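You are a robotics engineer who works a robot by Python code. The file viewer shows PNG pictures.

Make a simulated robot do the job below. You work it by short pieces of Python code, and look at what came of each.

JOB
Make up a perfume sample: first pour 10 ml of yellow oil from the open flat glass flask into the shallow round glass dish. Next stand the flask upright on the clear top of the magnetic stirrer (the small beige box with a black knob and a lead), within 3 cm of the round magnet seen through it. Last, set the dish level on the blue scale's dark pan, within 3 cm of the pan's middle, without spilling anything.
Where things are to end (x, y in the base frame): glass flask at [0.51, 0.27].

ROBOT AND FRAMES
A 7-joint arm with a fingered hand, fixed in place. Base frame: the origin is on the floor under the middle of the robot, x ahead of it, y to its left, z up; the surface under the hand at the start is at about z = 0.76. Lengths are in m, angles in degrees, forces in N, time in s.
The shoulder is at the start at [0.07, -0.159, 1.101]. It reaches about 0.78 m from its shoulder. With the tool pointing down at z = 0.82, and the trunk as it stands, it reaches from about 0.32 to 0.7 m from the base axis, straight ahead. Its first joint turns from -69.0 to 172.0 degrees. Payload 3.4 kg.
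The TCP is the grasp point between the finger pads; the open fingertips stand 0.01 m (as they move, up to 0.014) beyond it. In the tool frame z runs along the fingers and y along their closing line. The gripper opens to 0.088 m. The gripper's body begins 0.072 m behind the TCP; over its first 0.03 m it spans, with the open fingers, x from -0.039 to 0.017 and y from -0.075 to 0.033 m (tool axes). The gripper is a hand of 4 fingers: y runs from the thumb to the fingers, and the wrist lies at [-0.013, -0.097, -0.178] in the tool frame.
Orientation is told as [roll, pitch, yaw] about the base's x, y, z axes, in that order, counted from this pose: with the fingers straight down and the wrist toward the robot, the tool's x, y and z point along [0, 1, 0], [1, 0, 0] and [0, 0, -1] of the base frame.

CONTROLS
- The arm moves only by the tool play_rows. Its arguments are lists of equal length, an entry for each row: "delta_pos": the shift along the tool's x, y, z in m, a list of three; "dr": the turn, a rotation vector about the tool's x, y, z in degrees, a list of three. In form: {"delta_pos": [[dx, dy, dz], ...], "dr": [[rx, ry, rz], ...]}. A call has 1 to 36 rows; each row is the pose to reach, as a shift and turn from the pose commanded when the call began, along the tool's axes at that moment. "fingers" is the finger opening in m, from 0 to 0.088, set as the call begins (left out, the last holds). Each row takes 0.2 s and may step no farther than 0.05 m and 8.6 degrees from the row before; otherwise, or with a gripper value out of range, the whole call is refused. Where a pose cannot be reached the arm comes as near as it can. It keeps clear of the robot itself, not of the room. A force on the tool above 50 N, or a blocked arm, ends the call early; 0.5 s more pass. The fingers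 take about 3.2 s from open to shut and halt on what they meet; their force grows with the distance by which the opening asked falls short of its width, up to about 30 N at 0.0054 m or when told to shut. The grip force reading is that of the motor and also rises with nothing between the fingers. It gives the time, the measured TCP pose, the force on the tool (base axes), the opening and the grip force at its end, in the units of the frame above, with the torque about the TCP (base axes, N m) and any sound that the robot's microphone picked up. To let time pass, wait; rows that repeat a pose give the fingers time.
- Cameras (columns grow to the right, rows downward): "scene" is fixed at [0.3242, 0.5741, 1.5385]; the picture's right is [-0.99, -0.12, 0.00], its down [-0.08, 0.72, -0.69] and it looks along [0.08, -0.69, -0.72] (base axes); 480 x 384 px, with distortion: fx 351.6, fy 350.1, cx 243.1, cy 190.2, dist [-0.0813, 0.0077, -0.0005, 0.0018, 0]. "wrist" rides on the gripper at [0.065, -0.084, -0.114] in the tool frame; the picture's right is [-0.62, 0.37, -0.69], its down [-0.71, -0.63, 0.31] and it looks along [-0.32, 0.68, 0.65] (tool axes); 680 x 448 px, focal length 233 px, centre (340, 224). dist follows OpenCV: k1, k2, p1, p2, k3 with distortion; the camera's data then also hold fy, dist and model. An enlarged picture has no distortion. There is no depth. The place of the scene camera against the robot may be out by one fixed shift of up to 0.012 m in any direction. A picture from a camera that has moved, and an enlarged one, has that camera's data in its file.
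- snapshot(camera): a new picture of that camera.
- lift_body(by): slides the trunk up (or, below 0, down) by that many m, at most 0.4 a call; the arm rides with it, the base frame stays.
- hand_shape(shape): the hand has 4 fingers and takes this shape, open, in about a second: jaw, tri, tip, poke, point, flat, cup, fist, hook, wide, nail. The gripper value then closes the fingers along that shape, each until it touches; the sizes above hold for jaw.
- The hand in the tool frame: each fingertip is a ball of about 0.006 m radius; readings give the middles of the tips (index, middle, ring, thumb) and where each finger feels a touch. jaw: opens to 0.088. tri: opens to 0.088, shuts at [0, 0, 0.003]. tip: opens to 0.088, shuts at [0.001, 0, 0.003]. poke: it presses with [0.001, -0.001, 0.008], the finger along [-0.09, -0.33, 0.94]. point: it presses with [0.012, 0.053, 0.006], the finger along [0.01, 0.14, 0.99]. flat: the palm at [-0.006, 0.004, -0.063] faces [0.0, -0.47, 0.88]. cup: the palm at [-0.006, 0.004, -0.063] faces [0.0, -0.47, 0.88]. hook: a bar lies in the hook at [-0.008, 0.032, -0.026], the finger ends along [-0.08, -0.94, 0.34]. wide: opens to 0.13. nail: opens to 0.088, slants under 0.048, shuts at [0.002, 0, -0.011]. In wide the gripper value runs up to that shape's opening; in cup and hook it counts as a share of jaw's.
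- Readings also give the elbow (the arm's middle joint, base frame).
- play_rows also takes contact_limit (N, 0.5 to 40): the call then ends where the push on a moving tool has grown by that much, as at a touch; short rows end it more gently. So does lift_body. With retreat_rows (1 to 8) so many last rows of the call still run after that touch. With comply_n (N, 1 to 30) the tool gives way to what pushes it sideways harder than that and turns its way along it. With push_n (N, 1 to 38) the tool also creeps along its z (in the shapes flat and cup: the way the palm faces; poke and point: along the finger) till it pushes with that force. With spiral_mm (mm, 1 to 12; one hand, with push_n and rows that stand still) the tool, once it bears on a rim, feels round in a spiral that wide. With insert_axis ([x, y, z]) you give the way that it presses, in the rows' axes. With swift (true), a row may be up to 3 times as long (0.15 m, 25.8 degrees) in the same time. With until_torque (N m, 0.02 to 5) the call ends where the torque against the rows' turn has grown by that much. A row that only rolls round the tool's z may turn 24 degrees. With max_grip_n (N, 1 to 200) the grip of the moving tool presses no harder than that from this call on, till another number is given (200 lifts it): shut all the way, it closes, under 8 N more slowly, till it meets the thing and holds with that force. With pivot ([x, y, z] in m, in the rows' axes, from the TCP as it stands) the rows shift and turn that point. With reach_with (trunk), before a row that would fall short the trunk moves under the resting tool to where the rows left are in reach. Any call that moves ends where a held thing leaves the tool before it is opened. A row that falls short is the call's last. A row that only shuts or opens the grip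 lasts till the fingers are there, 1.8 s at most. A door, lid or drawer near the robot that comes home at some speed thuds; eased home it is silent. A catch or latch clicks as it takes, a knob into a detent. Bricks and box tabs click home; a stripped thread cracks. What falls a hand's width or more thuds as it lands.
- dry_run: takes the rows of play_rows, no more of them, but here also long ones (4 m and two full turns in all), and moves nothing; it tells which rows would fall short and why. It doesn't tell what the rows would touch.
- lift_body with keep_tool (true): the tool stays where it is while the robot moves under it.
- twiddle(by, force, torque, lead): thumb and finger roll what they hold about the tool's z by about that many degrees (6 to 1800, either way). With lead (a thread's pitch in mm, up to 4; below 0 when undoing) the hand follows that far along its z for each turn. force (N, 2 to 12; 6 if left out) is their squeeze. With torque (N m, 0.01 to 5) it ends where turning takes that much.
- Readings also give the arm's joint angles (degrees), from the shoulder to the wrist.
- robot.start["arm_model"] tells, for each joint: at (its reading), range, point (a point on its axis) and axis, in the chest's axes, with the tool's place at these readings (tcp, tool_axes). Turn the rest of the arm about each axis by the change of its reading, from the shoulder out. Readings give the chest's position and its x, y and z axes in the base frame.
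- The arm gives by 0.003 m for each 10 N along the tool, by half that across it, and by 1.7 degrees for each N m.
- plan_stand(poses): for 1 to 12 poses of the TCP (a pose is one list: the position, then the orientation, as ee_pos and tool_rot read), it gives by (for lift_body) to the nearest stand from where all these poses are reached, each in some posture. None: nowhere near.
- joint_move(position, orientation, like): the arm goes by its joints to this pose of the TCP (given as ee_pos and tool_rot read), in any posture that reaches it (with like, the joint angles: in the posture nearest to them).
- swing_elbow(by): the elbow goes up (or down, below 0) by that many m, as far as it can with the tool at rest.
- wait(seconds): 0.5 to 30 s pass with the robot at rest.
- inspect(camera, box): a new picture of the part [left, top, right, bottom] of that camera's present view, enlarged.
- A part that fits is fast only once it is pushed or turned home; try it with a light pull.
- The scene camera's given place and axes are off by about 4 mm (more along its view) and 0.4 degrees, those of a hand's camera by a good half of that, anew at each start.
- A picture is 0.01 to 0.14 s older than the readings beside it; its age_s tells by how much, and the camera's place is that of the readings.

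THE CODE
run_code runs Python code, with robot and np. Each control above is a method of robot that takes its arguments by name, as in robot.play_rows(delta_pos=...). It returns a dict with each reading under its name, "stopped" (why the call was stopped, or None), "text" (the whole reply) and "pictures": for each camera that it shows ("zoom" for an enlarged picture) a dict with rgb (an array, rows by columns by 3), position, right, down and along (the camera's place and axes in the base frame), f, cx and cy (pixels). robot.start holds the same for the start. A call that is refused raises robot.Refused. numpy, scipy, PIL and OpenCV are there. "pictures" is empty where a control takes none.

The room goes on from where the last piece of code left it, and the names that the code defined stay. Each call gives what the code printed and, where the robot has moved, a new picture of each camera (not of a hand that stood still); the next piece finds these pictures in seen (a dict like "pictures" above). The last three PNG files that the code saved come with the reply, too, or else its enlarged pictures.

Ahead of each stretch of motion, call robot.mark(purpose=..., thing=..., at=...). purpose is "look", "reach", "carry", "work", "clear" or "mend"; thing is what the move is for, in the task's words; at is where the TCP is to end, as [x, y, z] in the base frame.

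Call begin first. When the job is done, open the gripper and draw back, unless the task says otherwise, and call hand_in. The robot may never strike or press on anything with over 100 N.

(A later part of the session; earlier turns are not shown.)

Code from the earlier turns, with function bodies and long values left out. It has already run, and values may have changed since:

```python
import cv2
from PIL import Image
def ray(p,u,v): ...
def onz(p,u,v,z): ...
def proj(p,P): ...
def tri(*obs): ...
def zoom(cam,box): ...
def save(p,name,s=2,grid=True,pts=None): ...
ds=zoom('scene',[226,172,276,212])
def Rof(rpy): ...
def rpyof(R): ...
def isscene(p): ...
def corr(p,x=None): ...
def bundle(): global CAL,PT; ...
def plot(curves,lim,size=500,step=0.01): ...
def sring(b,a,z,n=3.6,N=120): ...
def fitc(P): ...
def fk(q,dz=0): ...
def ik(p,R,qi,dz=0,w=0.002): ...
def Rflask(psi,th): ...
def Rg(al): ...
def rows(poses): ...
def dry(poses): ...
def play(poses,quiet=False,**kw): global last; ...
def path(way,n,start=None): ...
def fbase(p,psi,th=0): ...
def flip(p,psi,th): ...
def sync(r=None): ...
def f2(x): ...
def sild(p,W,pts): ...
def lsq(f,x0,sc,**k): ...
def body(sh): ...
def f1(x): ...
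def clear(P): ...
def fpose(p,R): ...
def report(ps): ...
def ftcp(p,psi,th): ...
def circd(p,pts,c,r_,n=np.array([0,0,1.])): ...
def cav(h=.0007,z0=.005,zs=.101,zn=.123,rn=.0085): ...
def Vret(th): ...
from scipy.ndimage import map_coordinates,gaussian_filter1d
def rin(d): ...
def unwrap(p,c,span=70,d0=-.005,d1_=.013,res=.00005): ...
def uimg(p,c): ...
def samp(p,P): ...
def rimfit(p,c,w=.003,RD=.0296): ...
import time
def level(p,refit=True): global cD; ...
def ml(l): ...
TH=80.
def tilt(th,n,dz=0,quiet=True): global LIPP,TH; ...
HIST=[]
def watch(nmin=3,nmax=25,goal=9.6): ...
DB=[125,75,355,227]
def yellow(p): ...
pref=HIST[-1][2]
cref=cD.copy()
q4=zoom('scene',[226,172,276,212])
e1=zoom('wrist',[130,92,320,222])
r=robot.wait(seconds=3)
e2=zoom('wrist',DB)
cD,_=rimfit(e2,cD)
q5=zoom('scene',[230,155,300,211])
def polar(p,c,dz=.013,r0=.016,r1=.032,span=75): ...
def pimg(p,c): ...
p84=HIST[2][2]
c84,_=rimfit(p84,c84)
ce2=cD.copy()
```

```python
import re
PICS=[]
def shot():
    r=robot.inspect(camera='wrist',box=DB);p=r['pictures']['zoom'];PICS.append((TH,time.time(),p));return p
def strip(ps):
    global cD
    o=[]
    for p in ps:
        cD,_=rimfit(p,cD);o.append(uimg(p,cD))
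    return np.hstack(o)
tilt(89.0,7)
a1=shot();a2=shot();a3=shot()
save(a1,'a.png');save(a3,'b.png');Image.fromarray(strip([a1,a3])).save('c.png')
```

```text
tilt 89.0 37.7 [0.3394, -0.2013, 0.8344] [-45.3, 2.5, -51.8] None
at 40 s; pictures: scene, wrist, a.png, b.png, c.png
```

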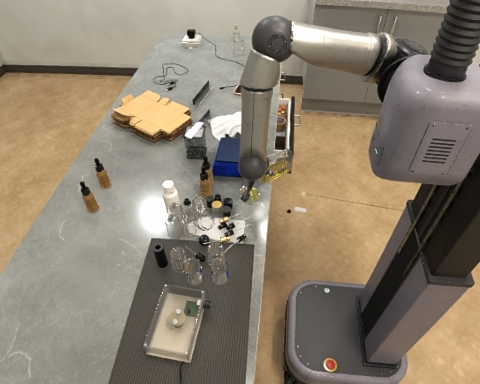

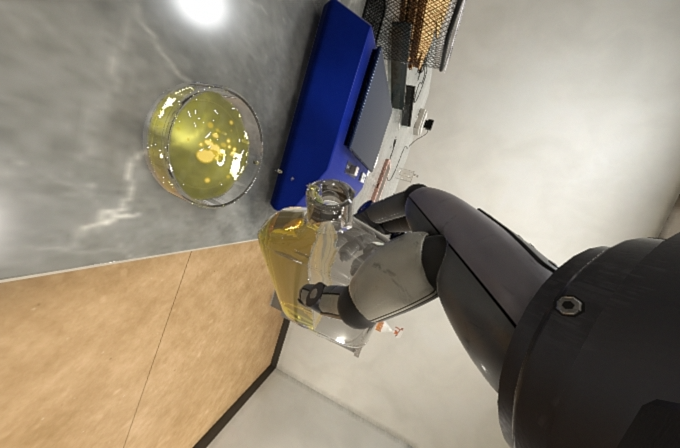

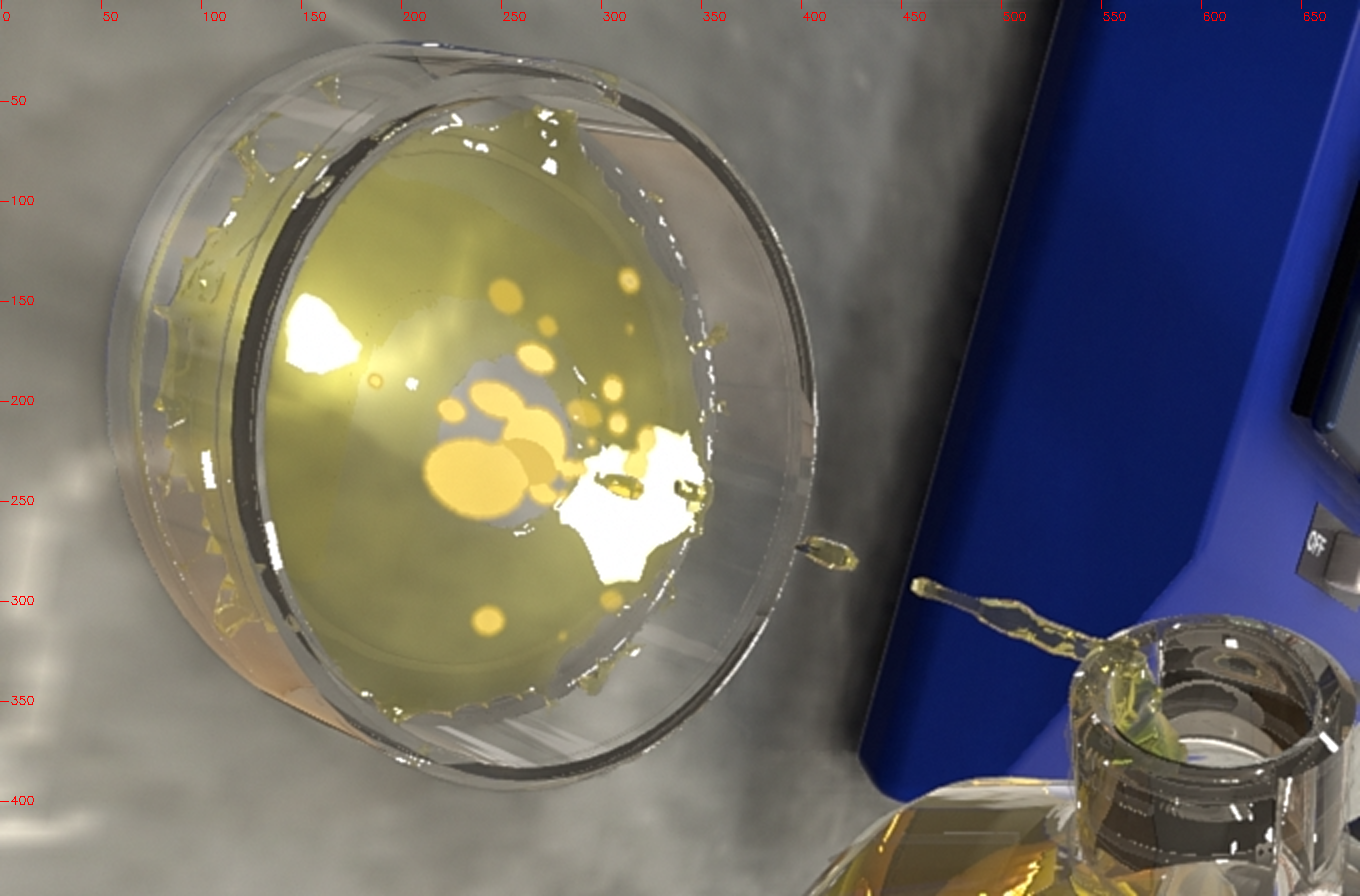

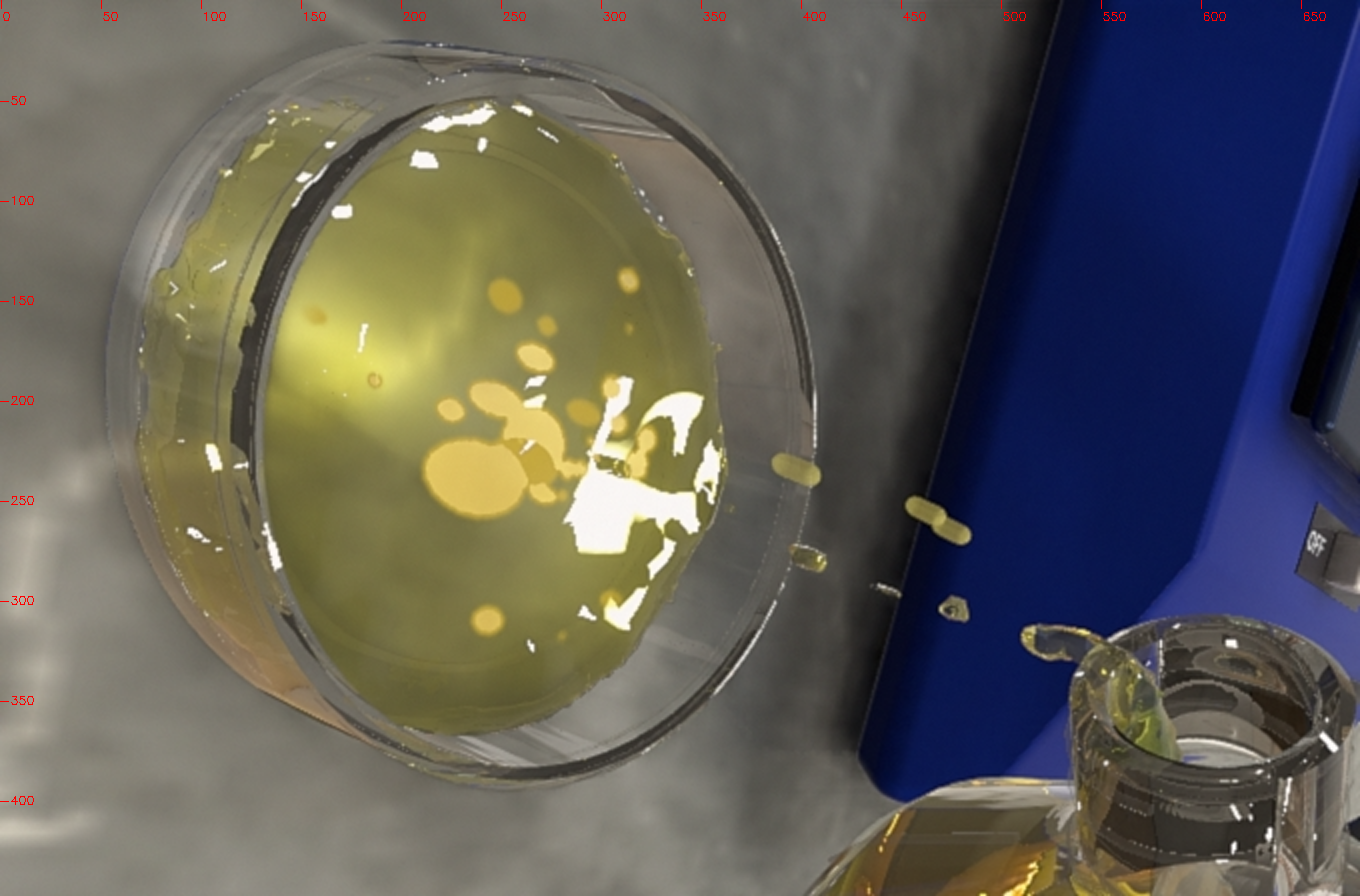

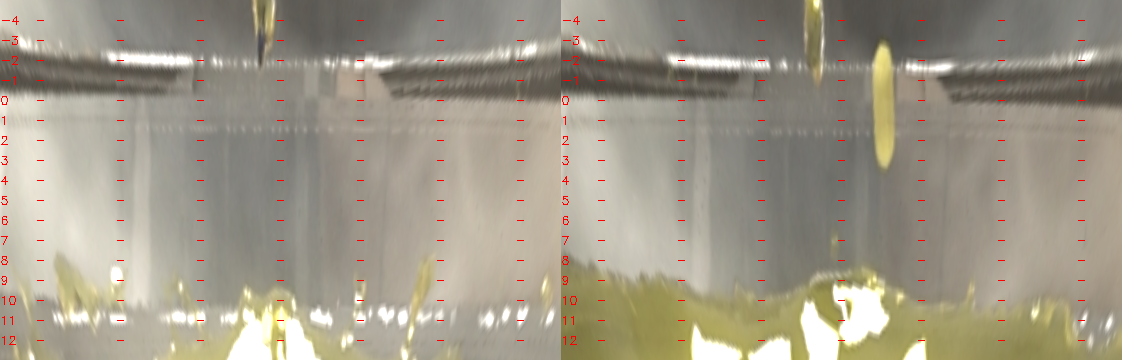

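```python
def ylevel(p,c=None):
    im,d=unwrap(p,cD if c is None else c,span=70,d0=.001,d1_=.013,res=.0001);y=(im[...,1]-im[...,2])>24
    k=np.array([np.argmax(col) if col.any() else len(d)-1 for col in y.T]);v=np.sort(d[k]*1000)
    return v[len(v)//8:-len(v)//8].mean(),v.std()
LV=[]
for i in range(10):
    p=shot();l,sd=ylevel(p);LV.append(l);print(i,round(l,2),round(sd,2))
    if np.mean(LV[-2:])<6.9: tilt(84,4);break
save(PICS[-1][2],'a.png');Image.fromarray(strip([PICS[3][2],PICS[-1][2]])).save('c.png')
```

```text
0 7.48 1.24
1 6.53 0.92
2 6.57 0.55
tilt 84 45.8 [0.3406, -0.202, 0.8289] [-40.5, 2.5, -51.6] None
at 46 s; pictures: scene, wrist, a.png, c.png
```

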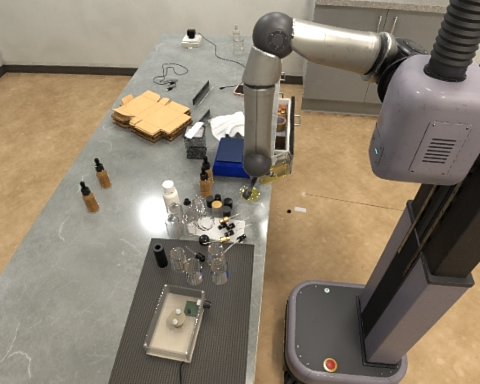

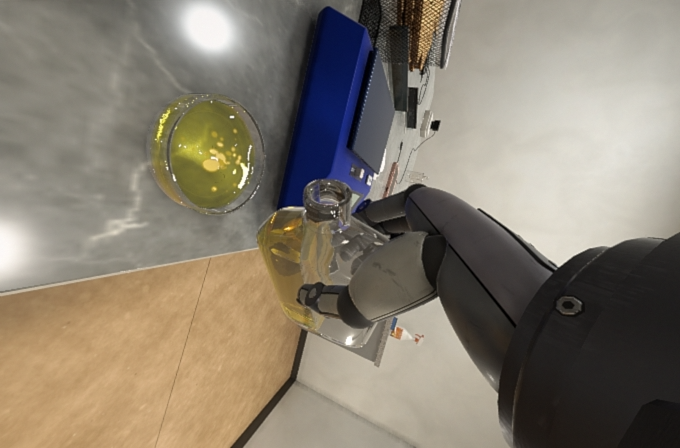

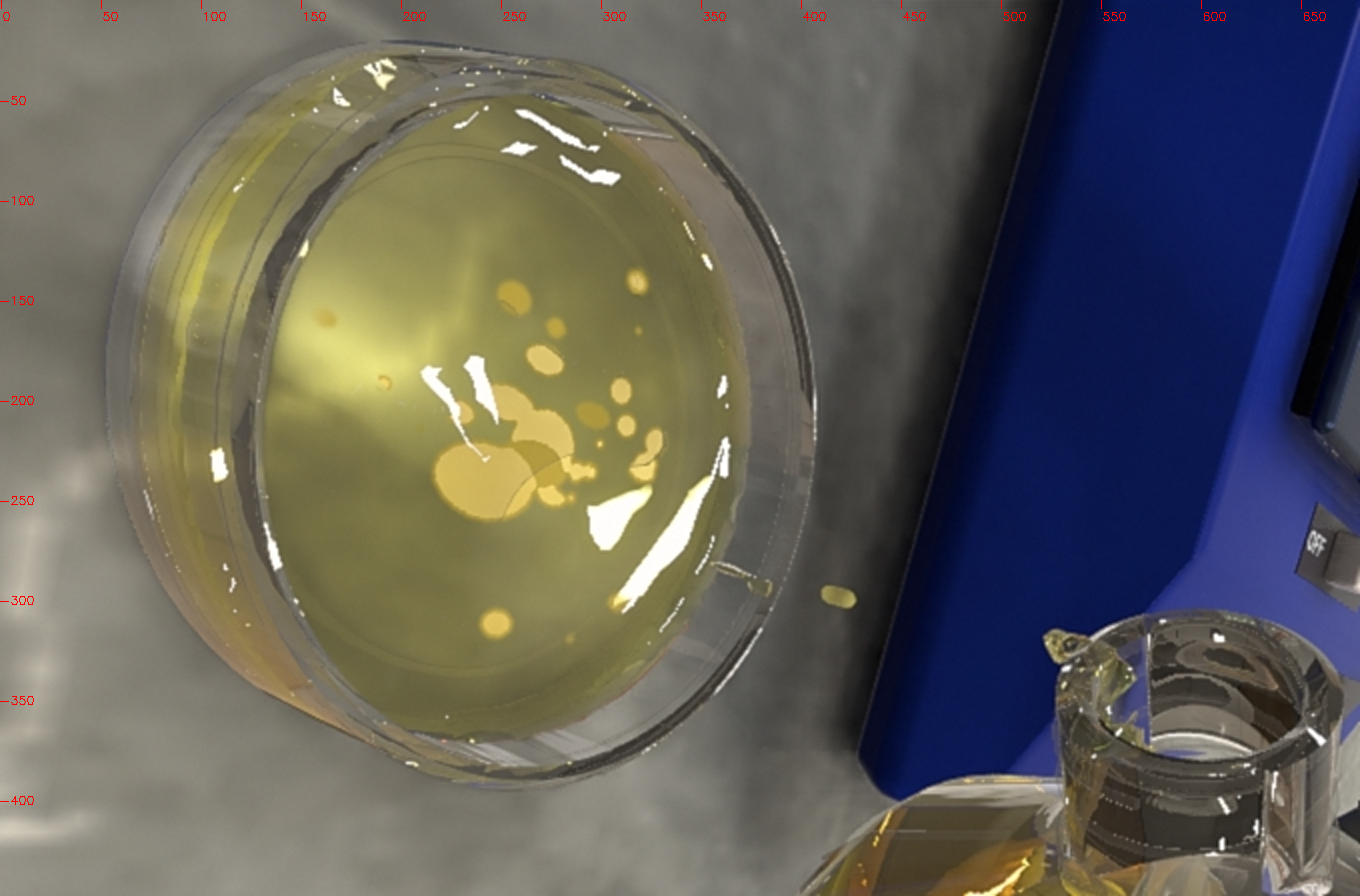

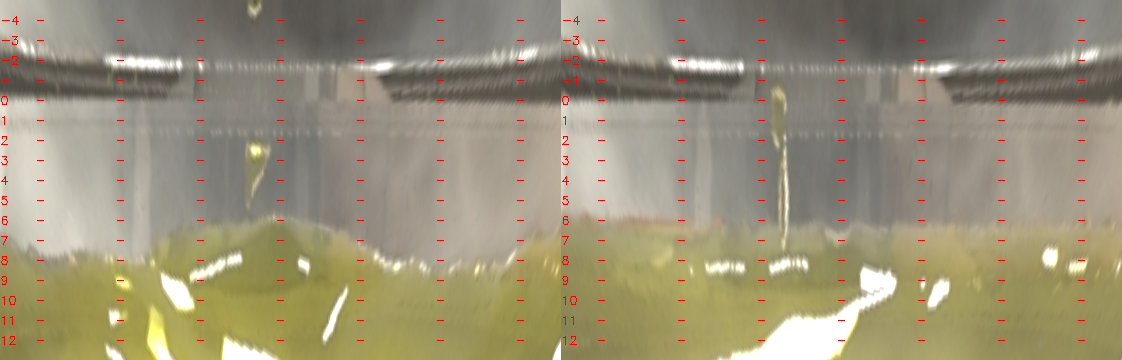

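```python
r=robot.wait(seconds=4);print(r['text'])
e3=zoom('wrist',DB);cD,_=rimfit(e3,cD);cD,_=rimfit(e3,cD);ce3=cD.copy();print(cD,ylevel(e3),level(e3,False))
save(e3,'a.png');A=np.hstack([uimg(p84,c84),uimg(e3,ce3)]);B=np.hstack([pimg(p84,c84),pimg(e3,ce3)])
Image.fromarray(np.vstack([np.pad(A,((0,0),(0,B.shape[1]-A.shape[1]),(0,0))),B])).save('b.png')
q6=zoom('scene',[230,155,300,211]);g8=zoom('wrist',[235,170,425,320]);save(g8,'c.png')
```

```text
time_s: 50.4
ee_pos: [0.3407, -0.202, 0.8288]
tool_rot: [-40.4, 2.5, -51.5]
ft_force: [-0.4, -0.6, -2.1]
mean force: [-0.14, 0.12, -2.61]
moment: [0.07, -0.08, 0.01]
grip_width: 0.0262
grip_force: 30.3
shape: jaw
fingertips: [[0.0053, 0.0206, 0.0036], [-0.009, 0.0217, 0.0031], [-0.0236, 0.022, -0.0004], [-0.0006, -0.0218, 0.002]]
touch: [[0.0062, 0.0193, 0.0027], [-0.0096, 0.0186, 0.0034], [-0.0233, 0.0196, 0.0], [-0.0003, -0.0195, 0.0018]]
joint angles: [108.7, -5.3, 13.6, 108.1, 101.9, 61.8, -55.0]
elbow: [0.3422, -0.1291, 1.2641]
trunk travel left (down, up): [-0.823, 0.017]
chest position: [0.0011, -0.0003, 1.2013]
chest axes: [[1.0, 0.0, -0.0009], [0.0, 1.0, 0.0008], [0.0009, -0.0008, 1.0]]
[ 0.3923 -0.1569  0.774 ] (np.float64(12.415476190476195), np.float64(1.5668585067112624)) (np.float64(7.949999999999951), np.float64(3.8085186428903697), array([91.0035, 91.221 , 68.9677]))
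at 51 s; pictures: scene, wrist, a.png, b.png, c.png
```

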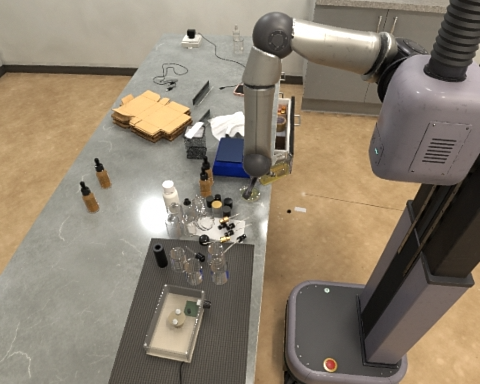

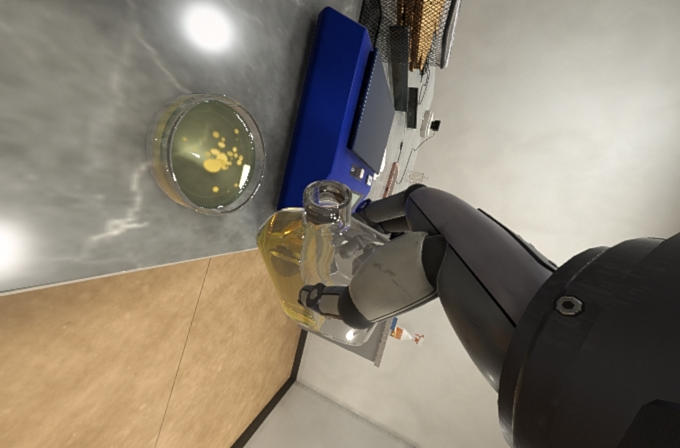

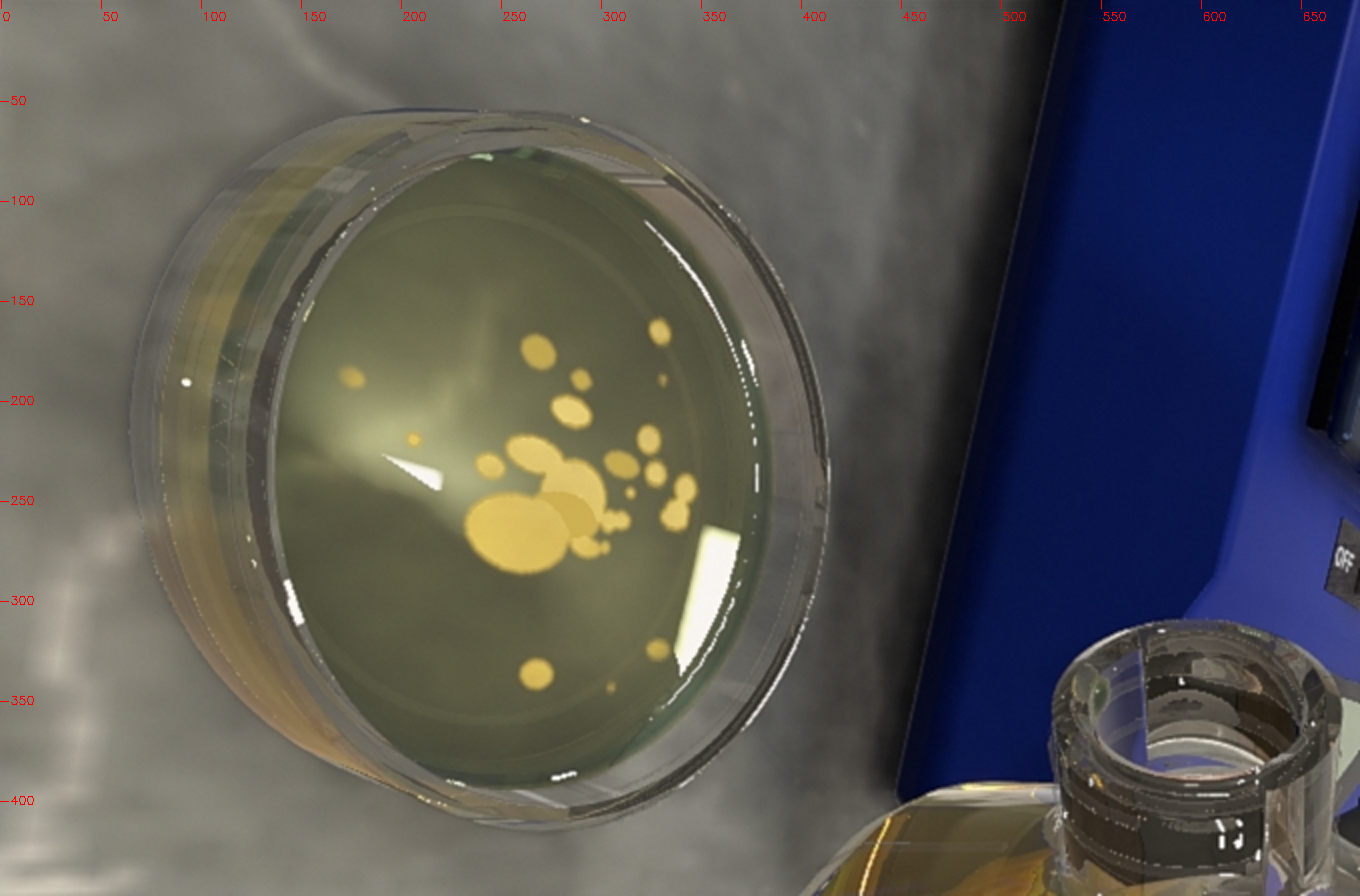

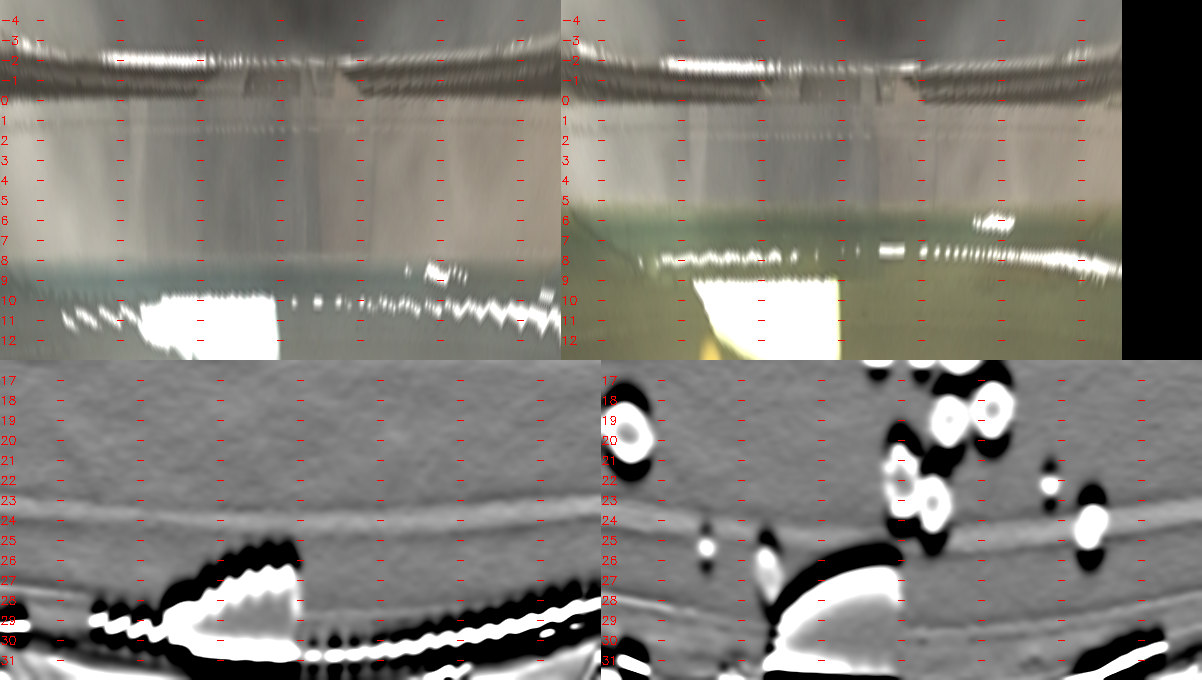

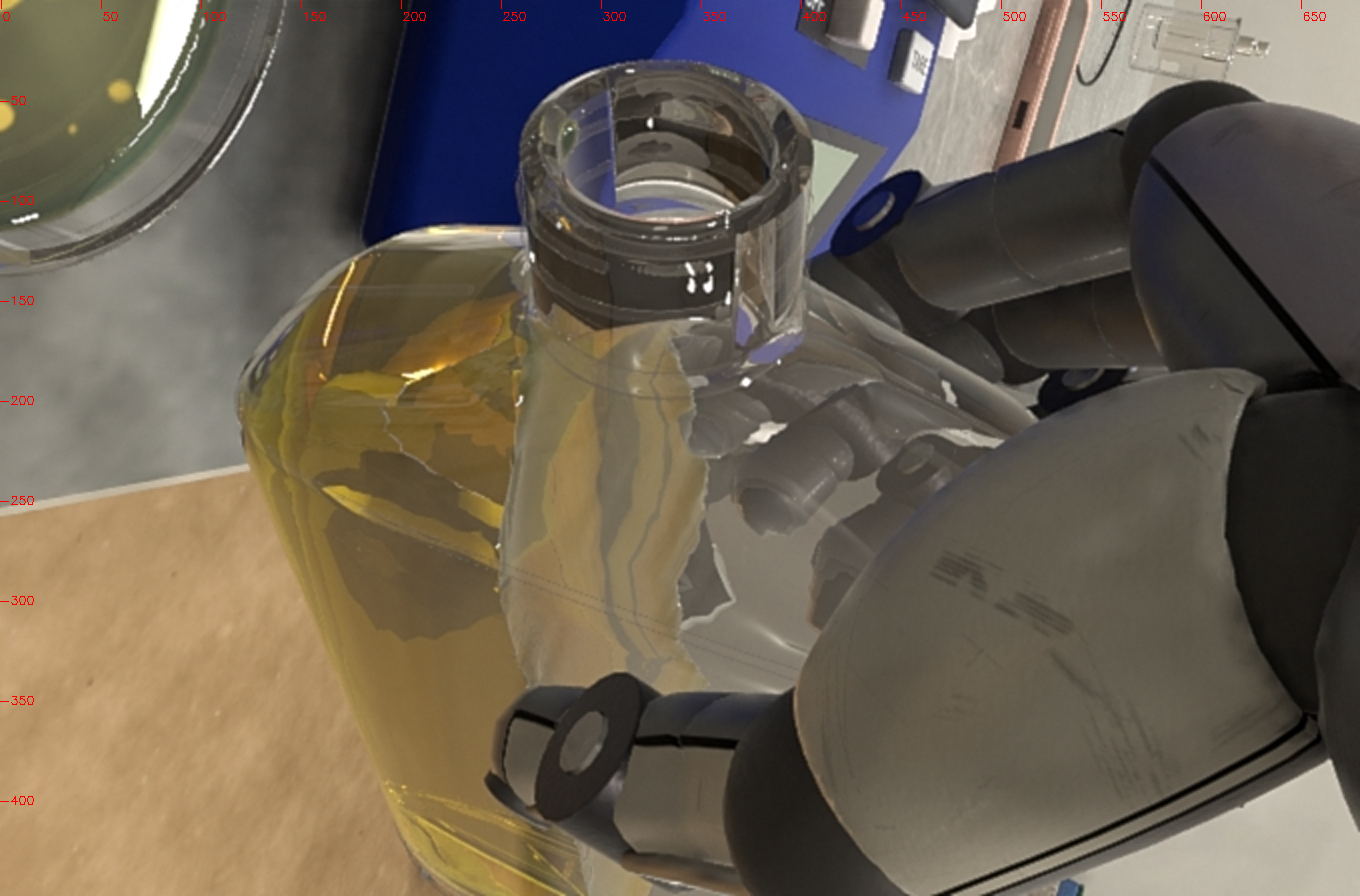

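```python
cS=np.array([.38985,-.15865,.7785])
ds2=zoom('scene',[226,172,276,212])
def prof(p,c,a0,a1):
    im,d=unwrap(p,c,span=70);az=np.arange(-70,70.01,.25);m=(az>=a0)&(az<=a1);return np.median(im[:,m],1),d*1000
def edge(p,c,a0,a1,lo,hi):
    pr,d=prof(p,c,a0,a1);g=gaussian_filter1d(pr.mean(1),3,order=1);m=(d>-1.2)&(d<1.2);top=d[m][g[m].argmax()]
    g=gaussian_filter1d(pr.mean(1),5,order=1);m=(d>lo)&(d<hi);return round(float(d[m][g[m].argmin()]-top),2)
for a in((-60,-40),(-40,-25),(22,35),(45,60)):
    print('wrist',a,edge(p84,c84,*a,7,9.3),edge(e3,ce3,*a,3,6.8))
for a in((-55,-40),(-40,-28),(25,40),(40,55)):
    print('scene',a,edge(ds,cS,*a,7,9.5),edge(ds2,cS,*a,3,6.8))
Image.fromarray(np.hstack([uimg(ds,cS),uimg(ds2,cS)])).save('a.png');save(ds2,'b.png')
```

```text
wrist (-60, -40) 8.3 5.2
wrist (-40, -25) 8.5 5.45
wrist (22, 35) 8.6 5.5
wrist (45, 60) 8.25 5.35
scene (-55, -40) 8.3 5.35
scene (-40, -28) 8.3 5.5
scene (25, 40) 9.45 6.55
scene (40, 55) 6.85 5.25
at 51 s; pictures: a.png, b.png
```

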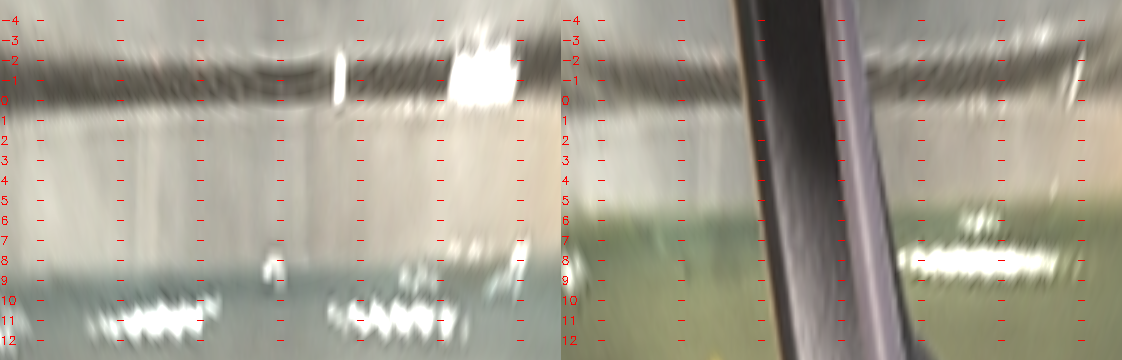

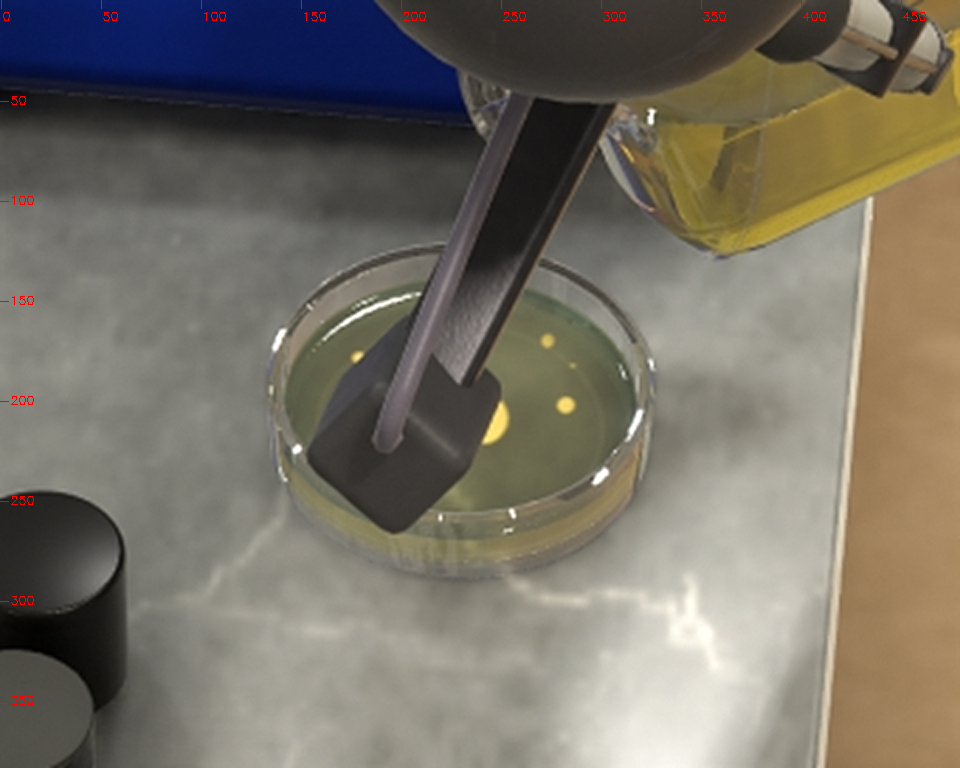

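```python
tilt(89.3,6)
n0=len(PICS);LV=[]
for i in range(7):
    p=shot()
    if i in(0,1): cD,_=rimfit(p,cD,w=.002)
    l,sd=ylevel(p);LV.append(l);print(i,round(l,2),round(sd,2))
    if i>=2 and np.mean(LV[-2:])<5.45: break
tilt(84,4)
save(PICS[n0+1][2],'a.png');save(PICS[-1][2],'b.png');Image.fromarray(strip([PICS[n0][2],PICS[-1][2]])).save('c.png')
```

```text
tilt 89.3 52.2 [0.3397, -0.2007, 0.8358] [-45.4, 2.4, -51.8] None
0 10.55 2.31
1 12.1 2.05
2 10.81 2.27
3 12.19 2.0
4 9.65 2.19
5 8.75 1.84
6 8.4 1.62
tilt 84 55.0 [0.3398, -0.2023, 0.8311] [-40.4, 2.5, -51.7] None
at 55 s; pictures: scene, wrist, a.png, b.png, c.png
```

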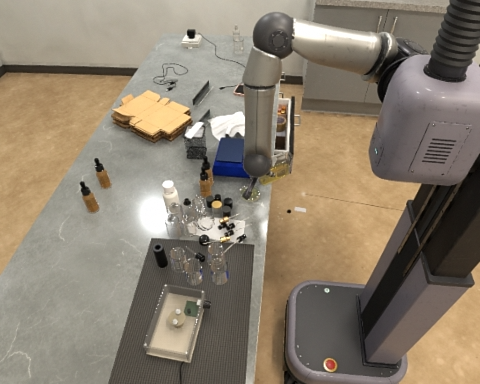

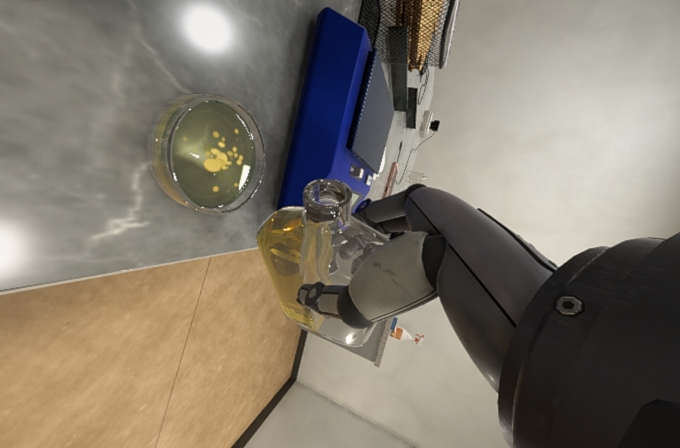

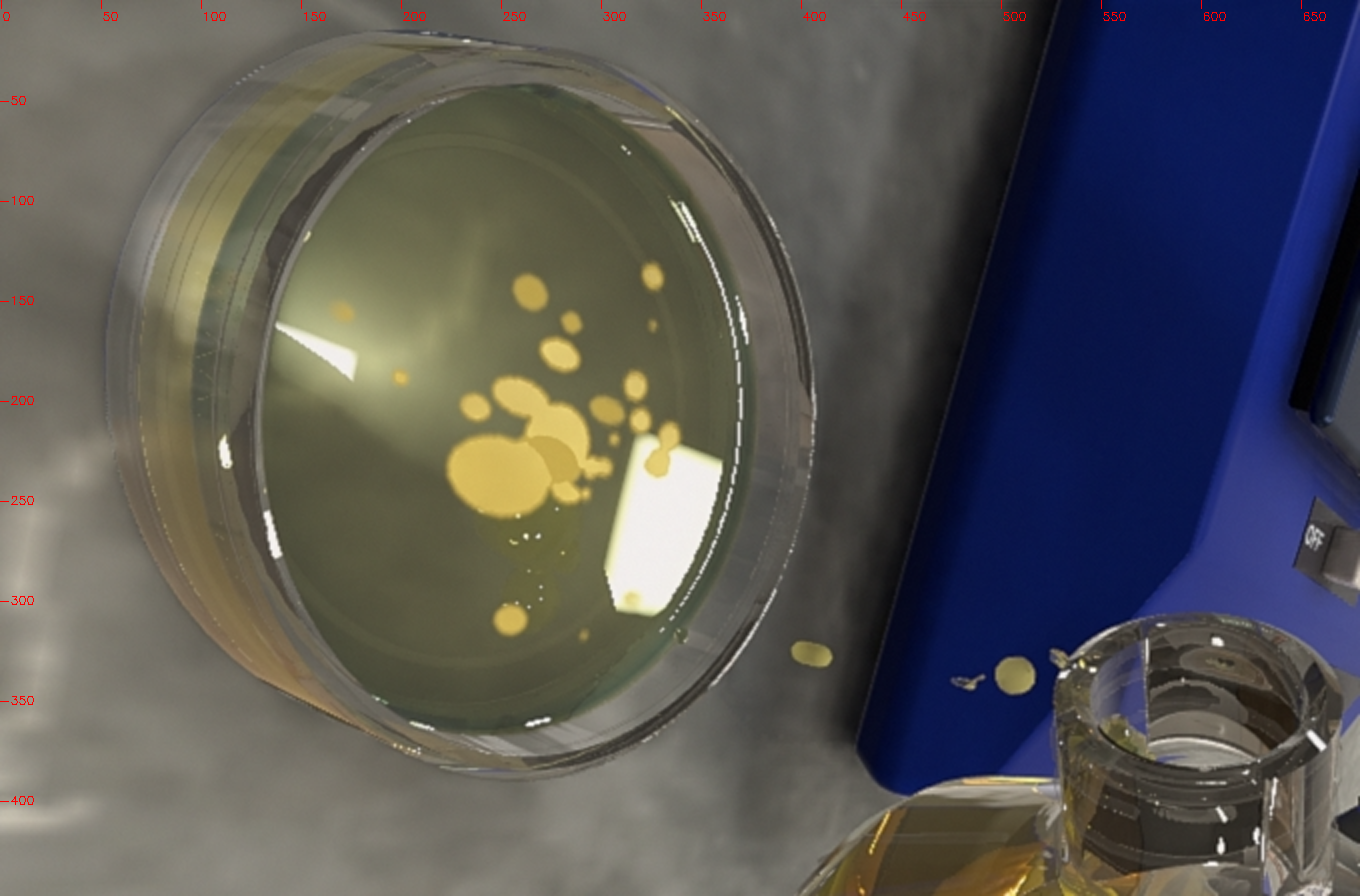

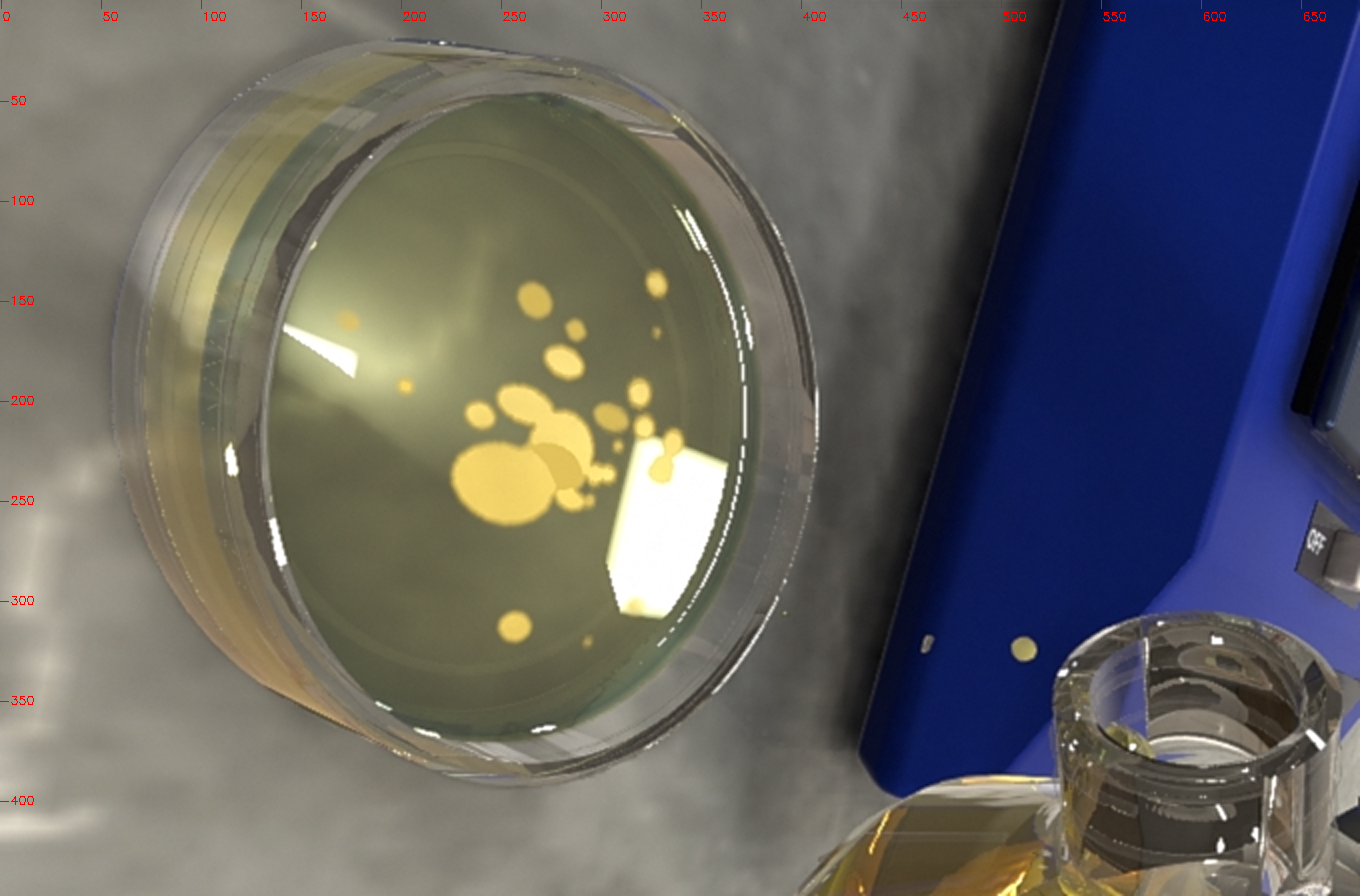

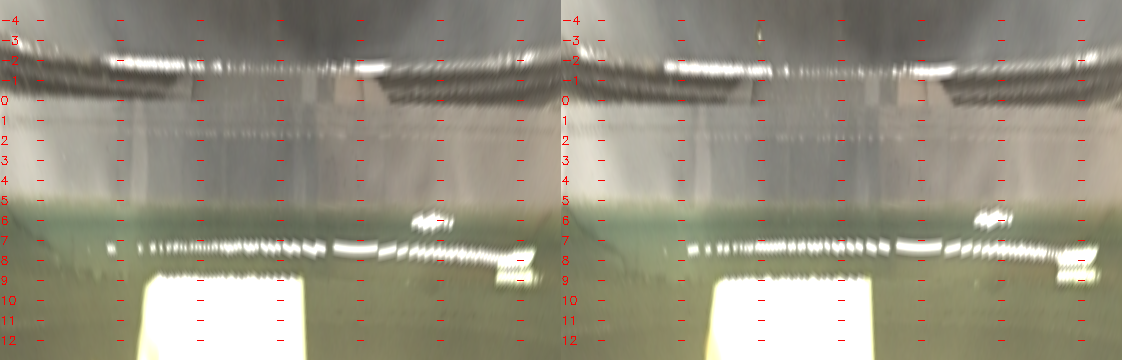

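```python
def lev(p,c):
    im,d=unwrap(p,c,span=70);d=d*1000;az=np.arange(-70,70.01,.25);o=[];tops=[]
    for a0,a1 in((-60,-40),(-40,-25),(22,35),(45,60)):
        pr=np.median(im[:,(az>=a0)&(az<=a1)],1);g=gaussian_filter1d(pr.mean(1),3,order=1);m=(d>-1.2)&(d<1.2);top=d[m][g[m].argmax()]
        g=gaussian_filter1d(pr[:,2]+pr[:,0],5,order=1);m=(d>top+2.5)&(d<top+6.2);o.append(d[m][g[m].argmin()]-top);tops.append(top)
    l=np.mean(o);col=np.median(im[np.searchsorted(d,l+np.mean(tops)+1.0)],0);yl=(col[1]-col[2])/col[1]
    return l,np.std(o),yl,(col[0]-col[1])/col[1]
e4=zoom('wrist',DB);c=cD
for nm,p in [('e3',e3),('e4',e4)]+[(i,PICS[i][2]) for i in range(4,len(PICS))]:
    c,_=rimfit(p,c);c,_=rimfit(p,c);print(nm,np.round(lev(p,c),2))
```

```text
e3 [ 5.35  0.11  0.2  -0.04]
e4 [ 5.14  0.12  0.2  -0.04]
4 [4.97 1.49 0.15 0.07]
5 [5.87 0.41 0.25 0.06]
6 [ 5.36  0.04  0.21 -0.05]
7 [ 5.31  0.04  0.21 -0.04]
8 [ 5.36  0.07  0.2  -0.04]
9 [ 5.22  0.07  0.19 -0.04]
10 [ 5.21  0.07  0.19 -0.04]
11 [ 5.19  0.05  0.19 -0.04]
12 [ 5.21  0.07  0.18 -0.04]
at 56 s; pictures: 110_zoom.png
```

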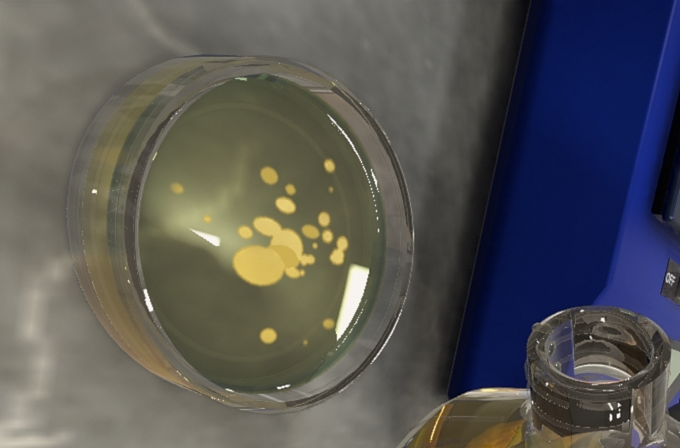

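```python
t0=tilt(89.7,6)['time_s'];n0=len(PICS);LV=[];t=t0
for i in range(20):
    p=shot()
    if i in(0,1,3): cD,_=rimfit(p,cD,w=.002)
    l,sd,yl,rg=lev(p,cD);calm=rg<0.005 and sd<0.35
    if not calm: l=ylevel(p)[0]-1.0
    LV.append(l);print(i,round(t-t0,1),calm,round(l,2),round(sd,2))
    if (calm and l<4.46) or (not calm and i>=2 and np.mean(LV[-2:])<4.5) or t-t0>(10 if calm else 4.5): break
    t=robot.wait(seconds=0.5)['time_s']
tilt(84,4)
r=robot.wait(seconds=1.5)
e5=zoom('wrist',DB);cD,_=rimfit(e5,cD);cD,_=rimfit(e5,cD);print(lev(e5,cD),ylevel(e5))
save(PICS[-1][2],'a.png');save(e5,'b.png');Image.fromarray(np.hstack([uimg(p84,c84),uimg(e5,cD)])).save('c.png')
```

```text
tilt 89.7 57.2 [0.3405, -0.202, 0.8356] [-46.0, 2.4, -51.9] None
0 0.0 True 5.14 0.05
1 1.4 True 5.07 0.29
2 1.9 True 5.07 0.28
3 2.5 True 5.05 0.3
4 3.9 True 4.97 0.27
5 5.4 True 4.99 0.28
6 6.8 True 4.96 0.25
7 8.2 True 4.77 0.21
8 9.6 True 4.97 0.27
9 11.1 True 4.95 0.27
tilt 84 70.4 [0.3388, -0.2015, 0.8288] [-40.6, 2.4, -51.6] None
(np.float64(4.874999999999971), np.float64(0.15206906325745478), np.float64(0.19271672650304444), np.float64(-0.04769253465071536)) (np.float64(8.046904761904765), np.float64(1.5612367822419868))
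at 73 s; pictures: scene, wrist, a.png, b.png, c.png
```

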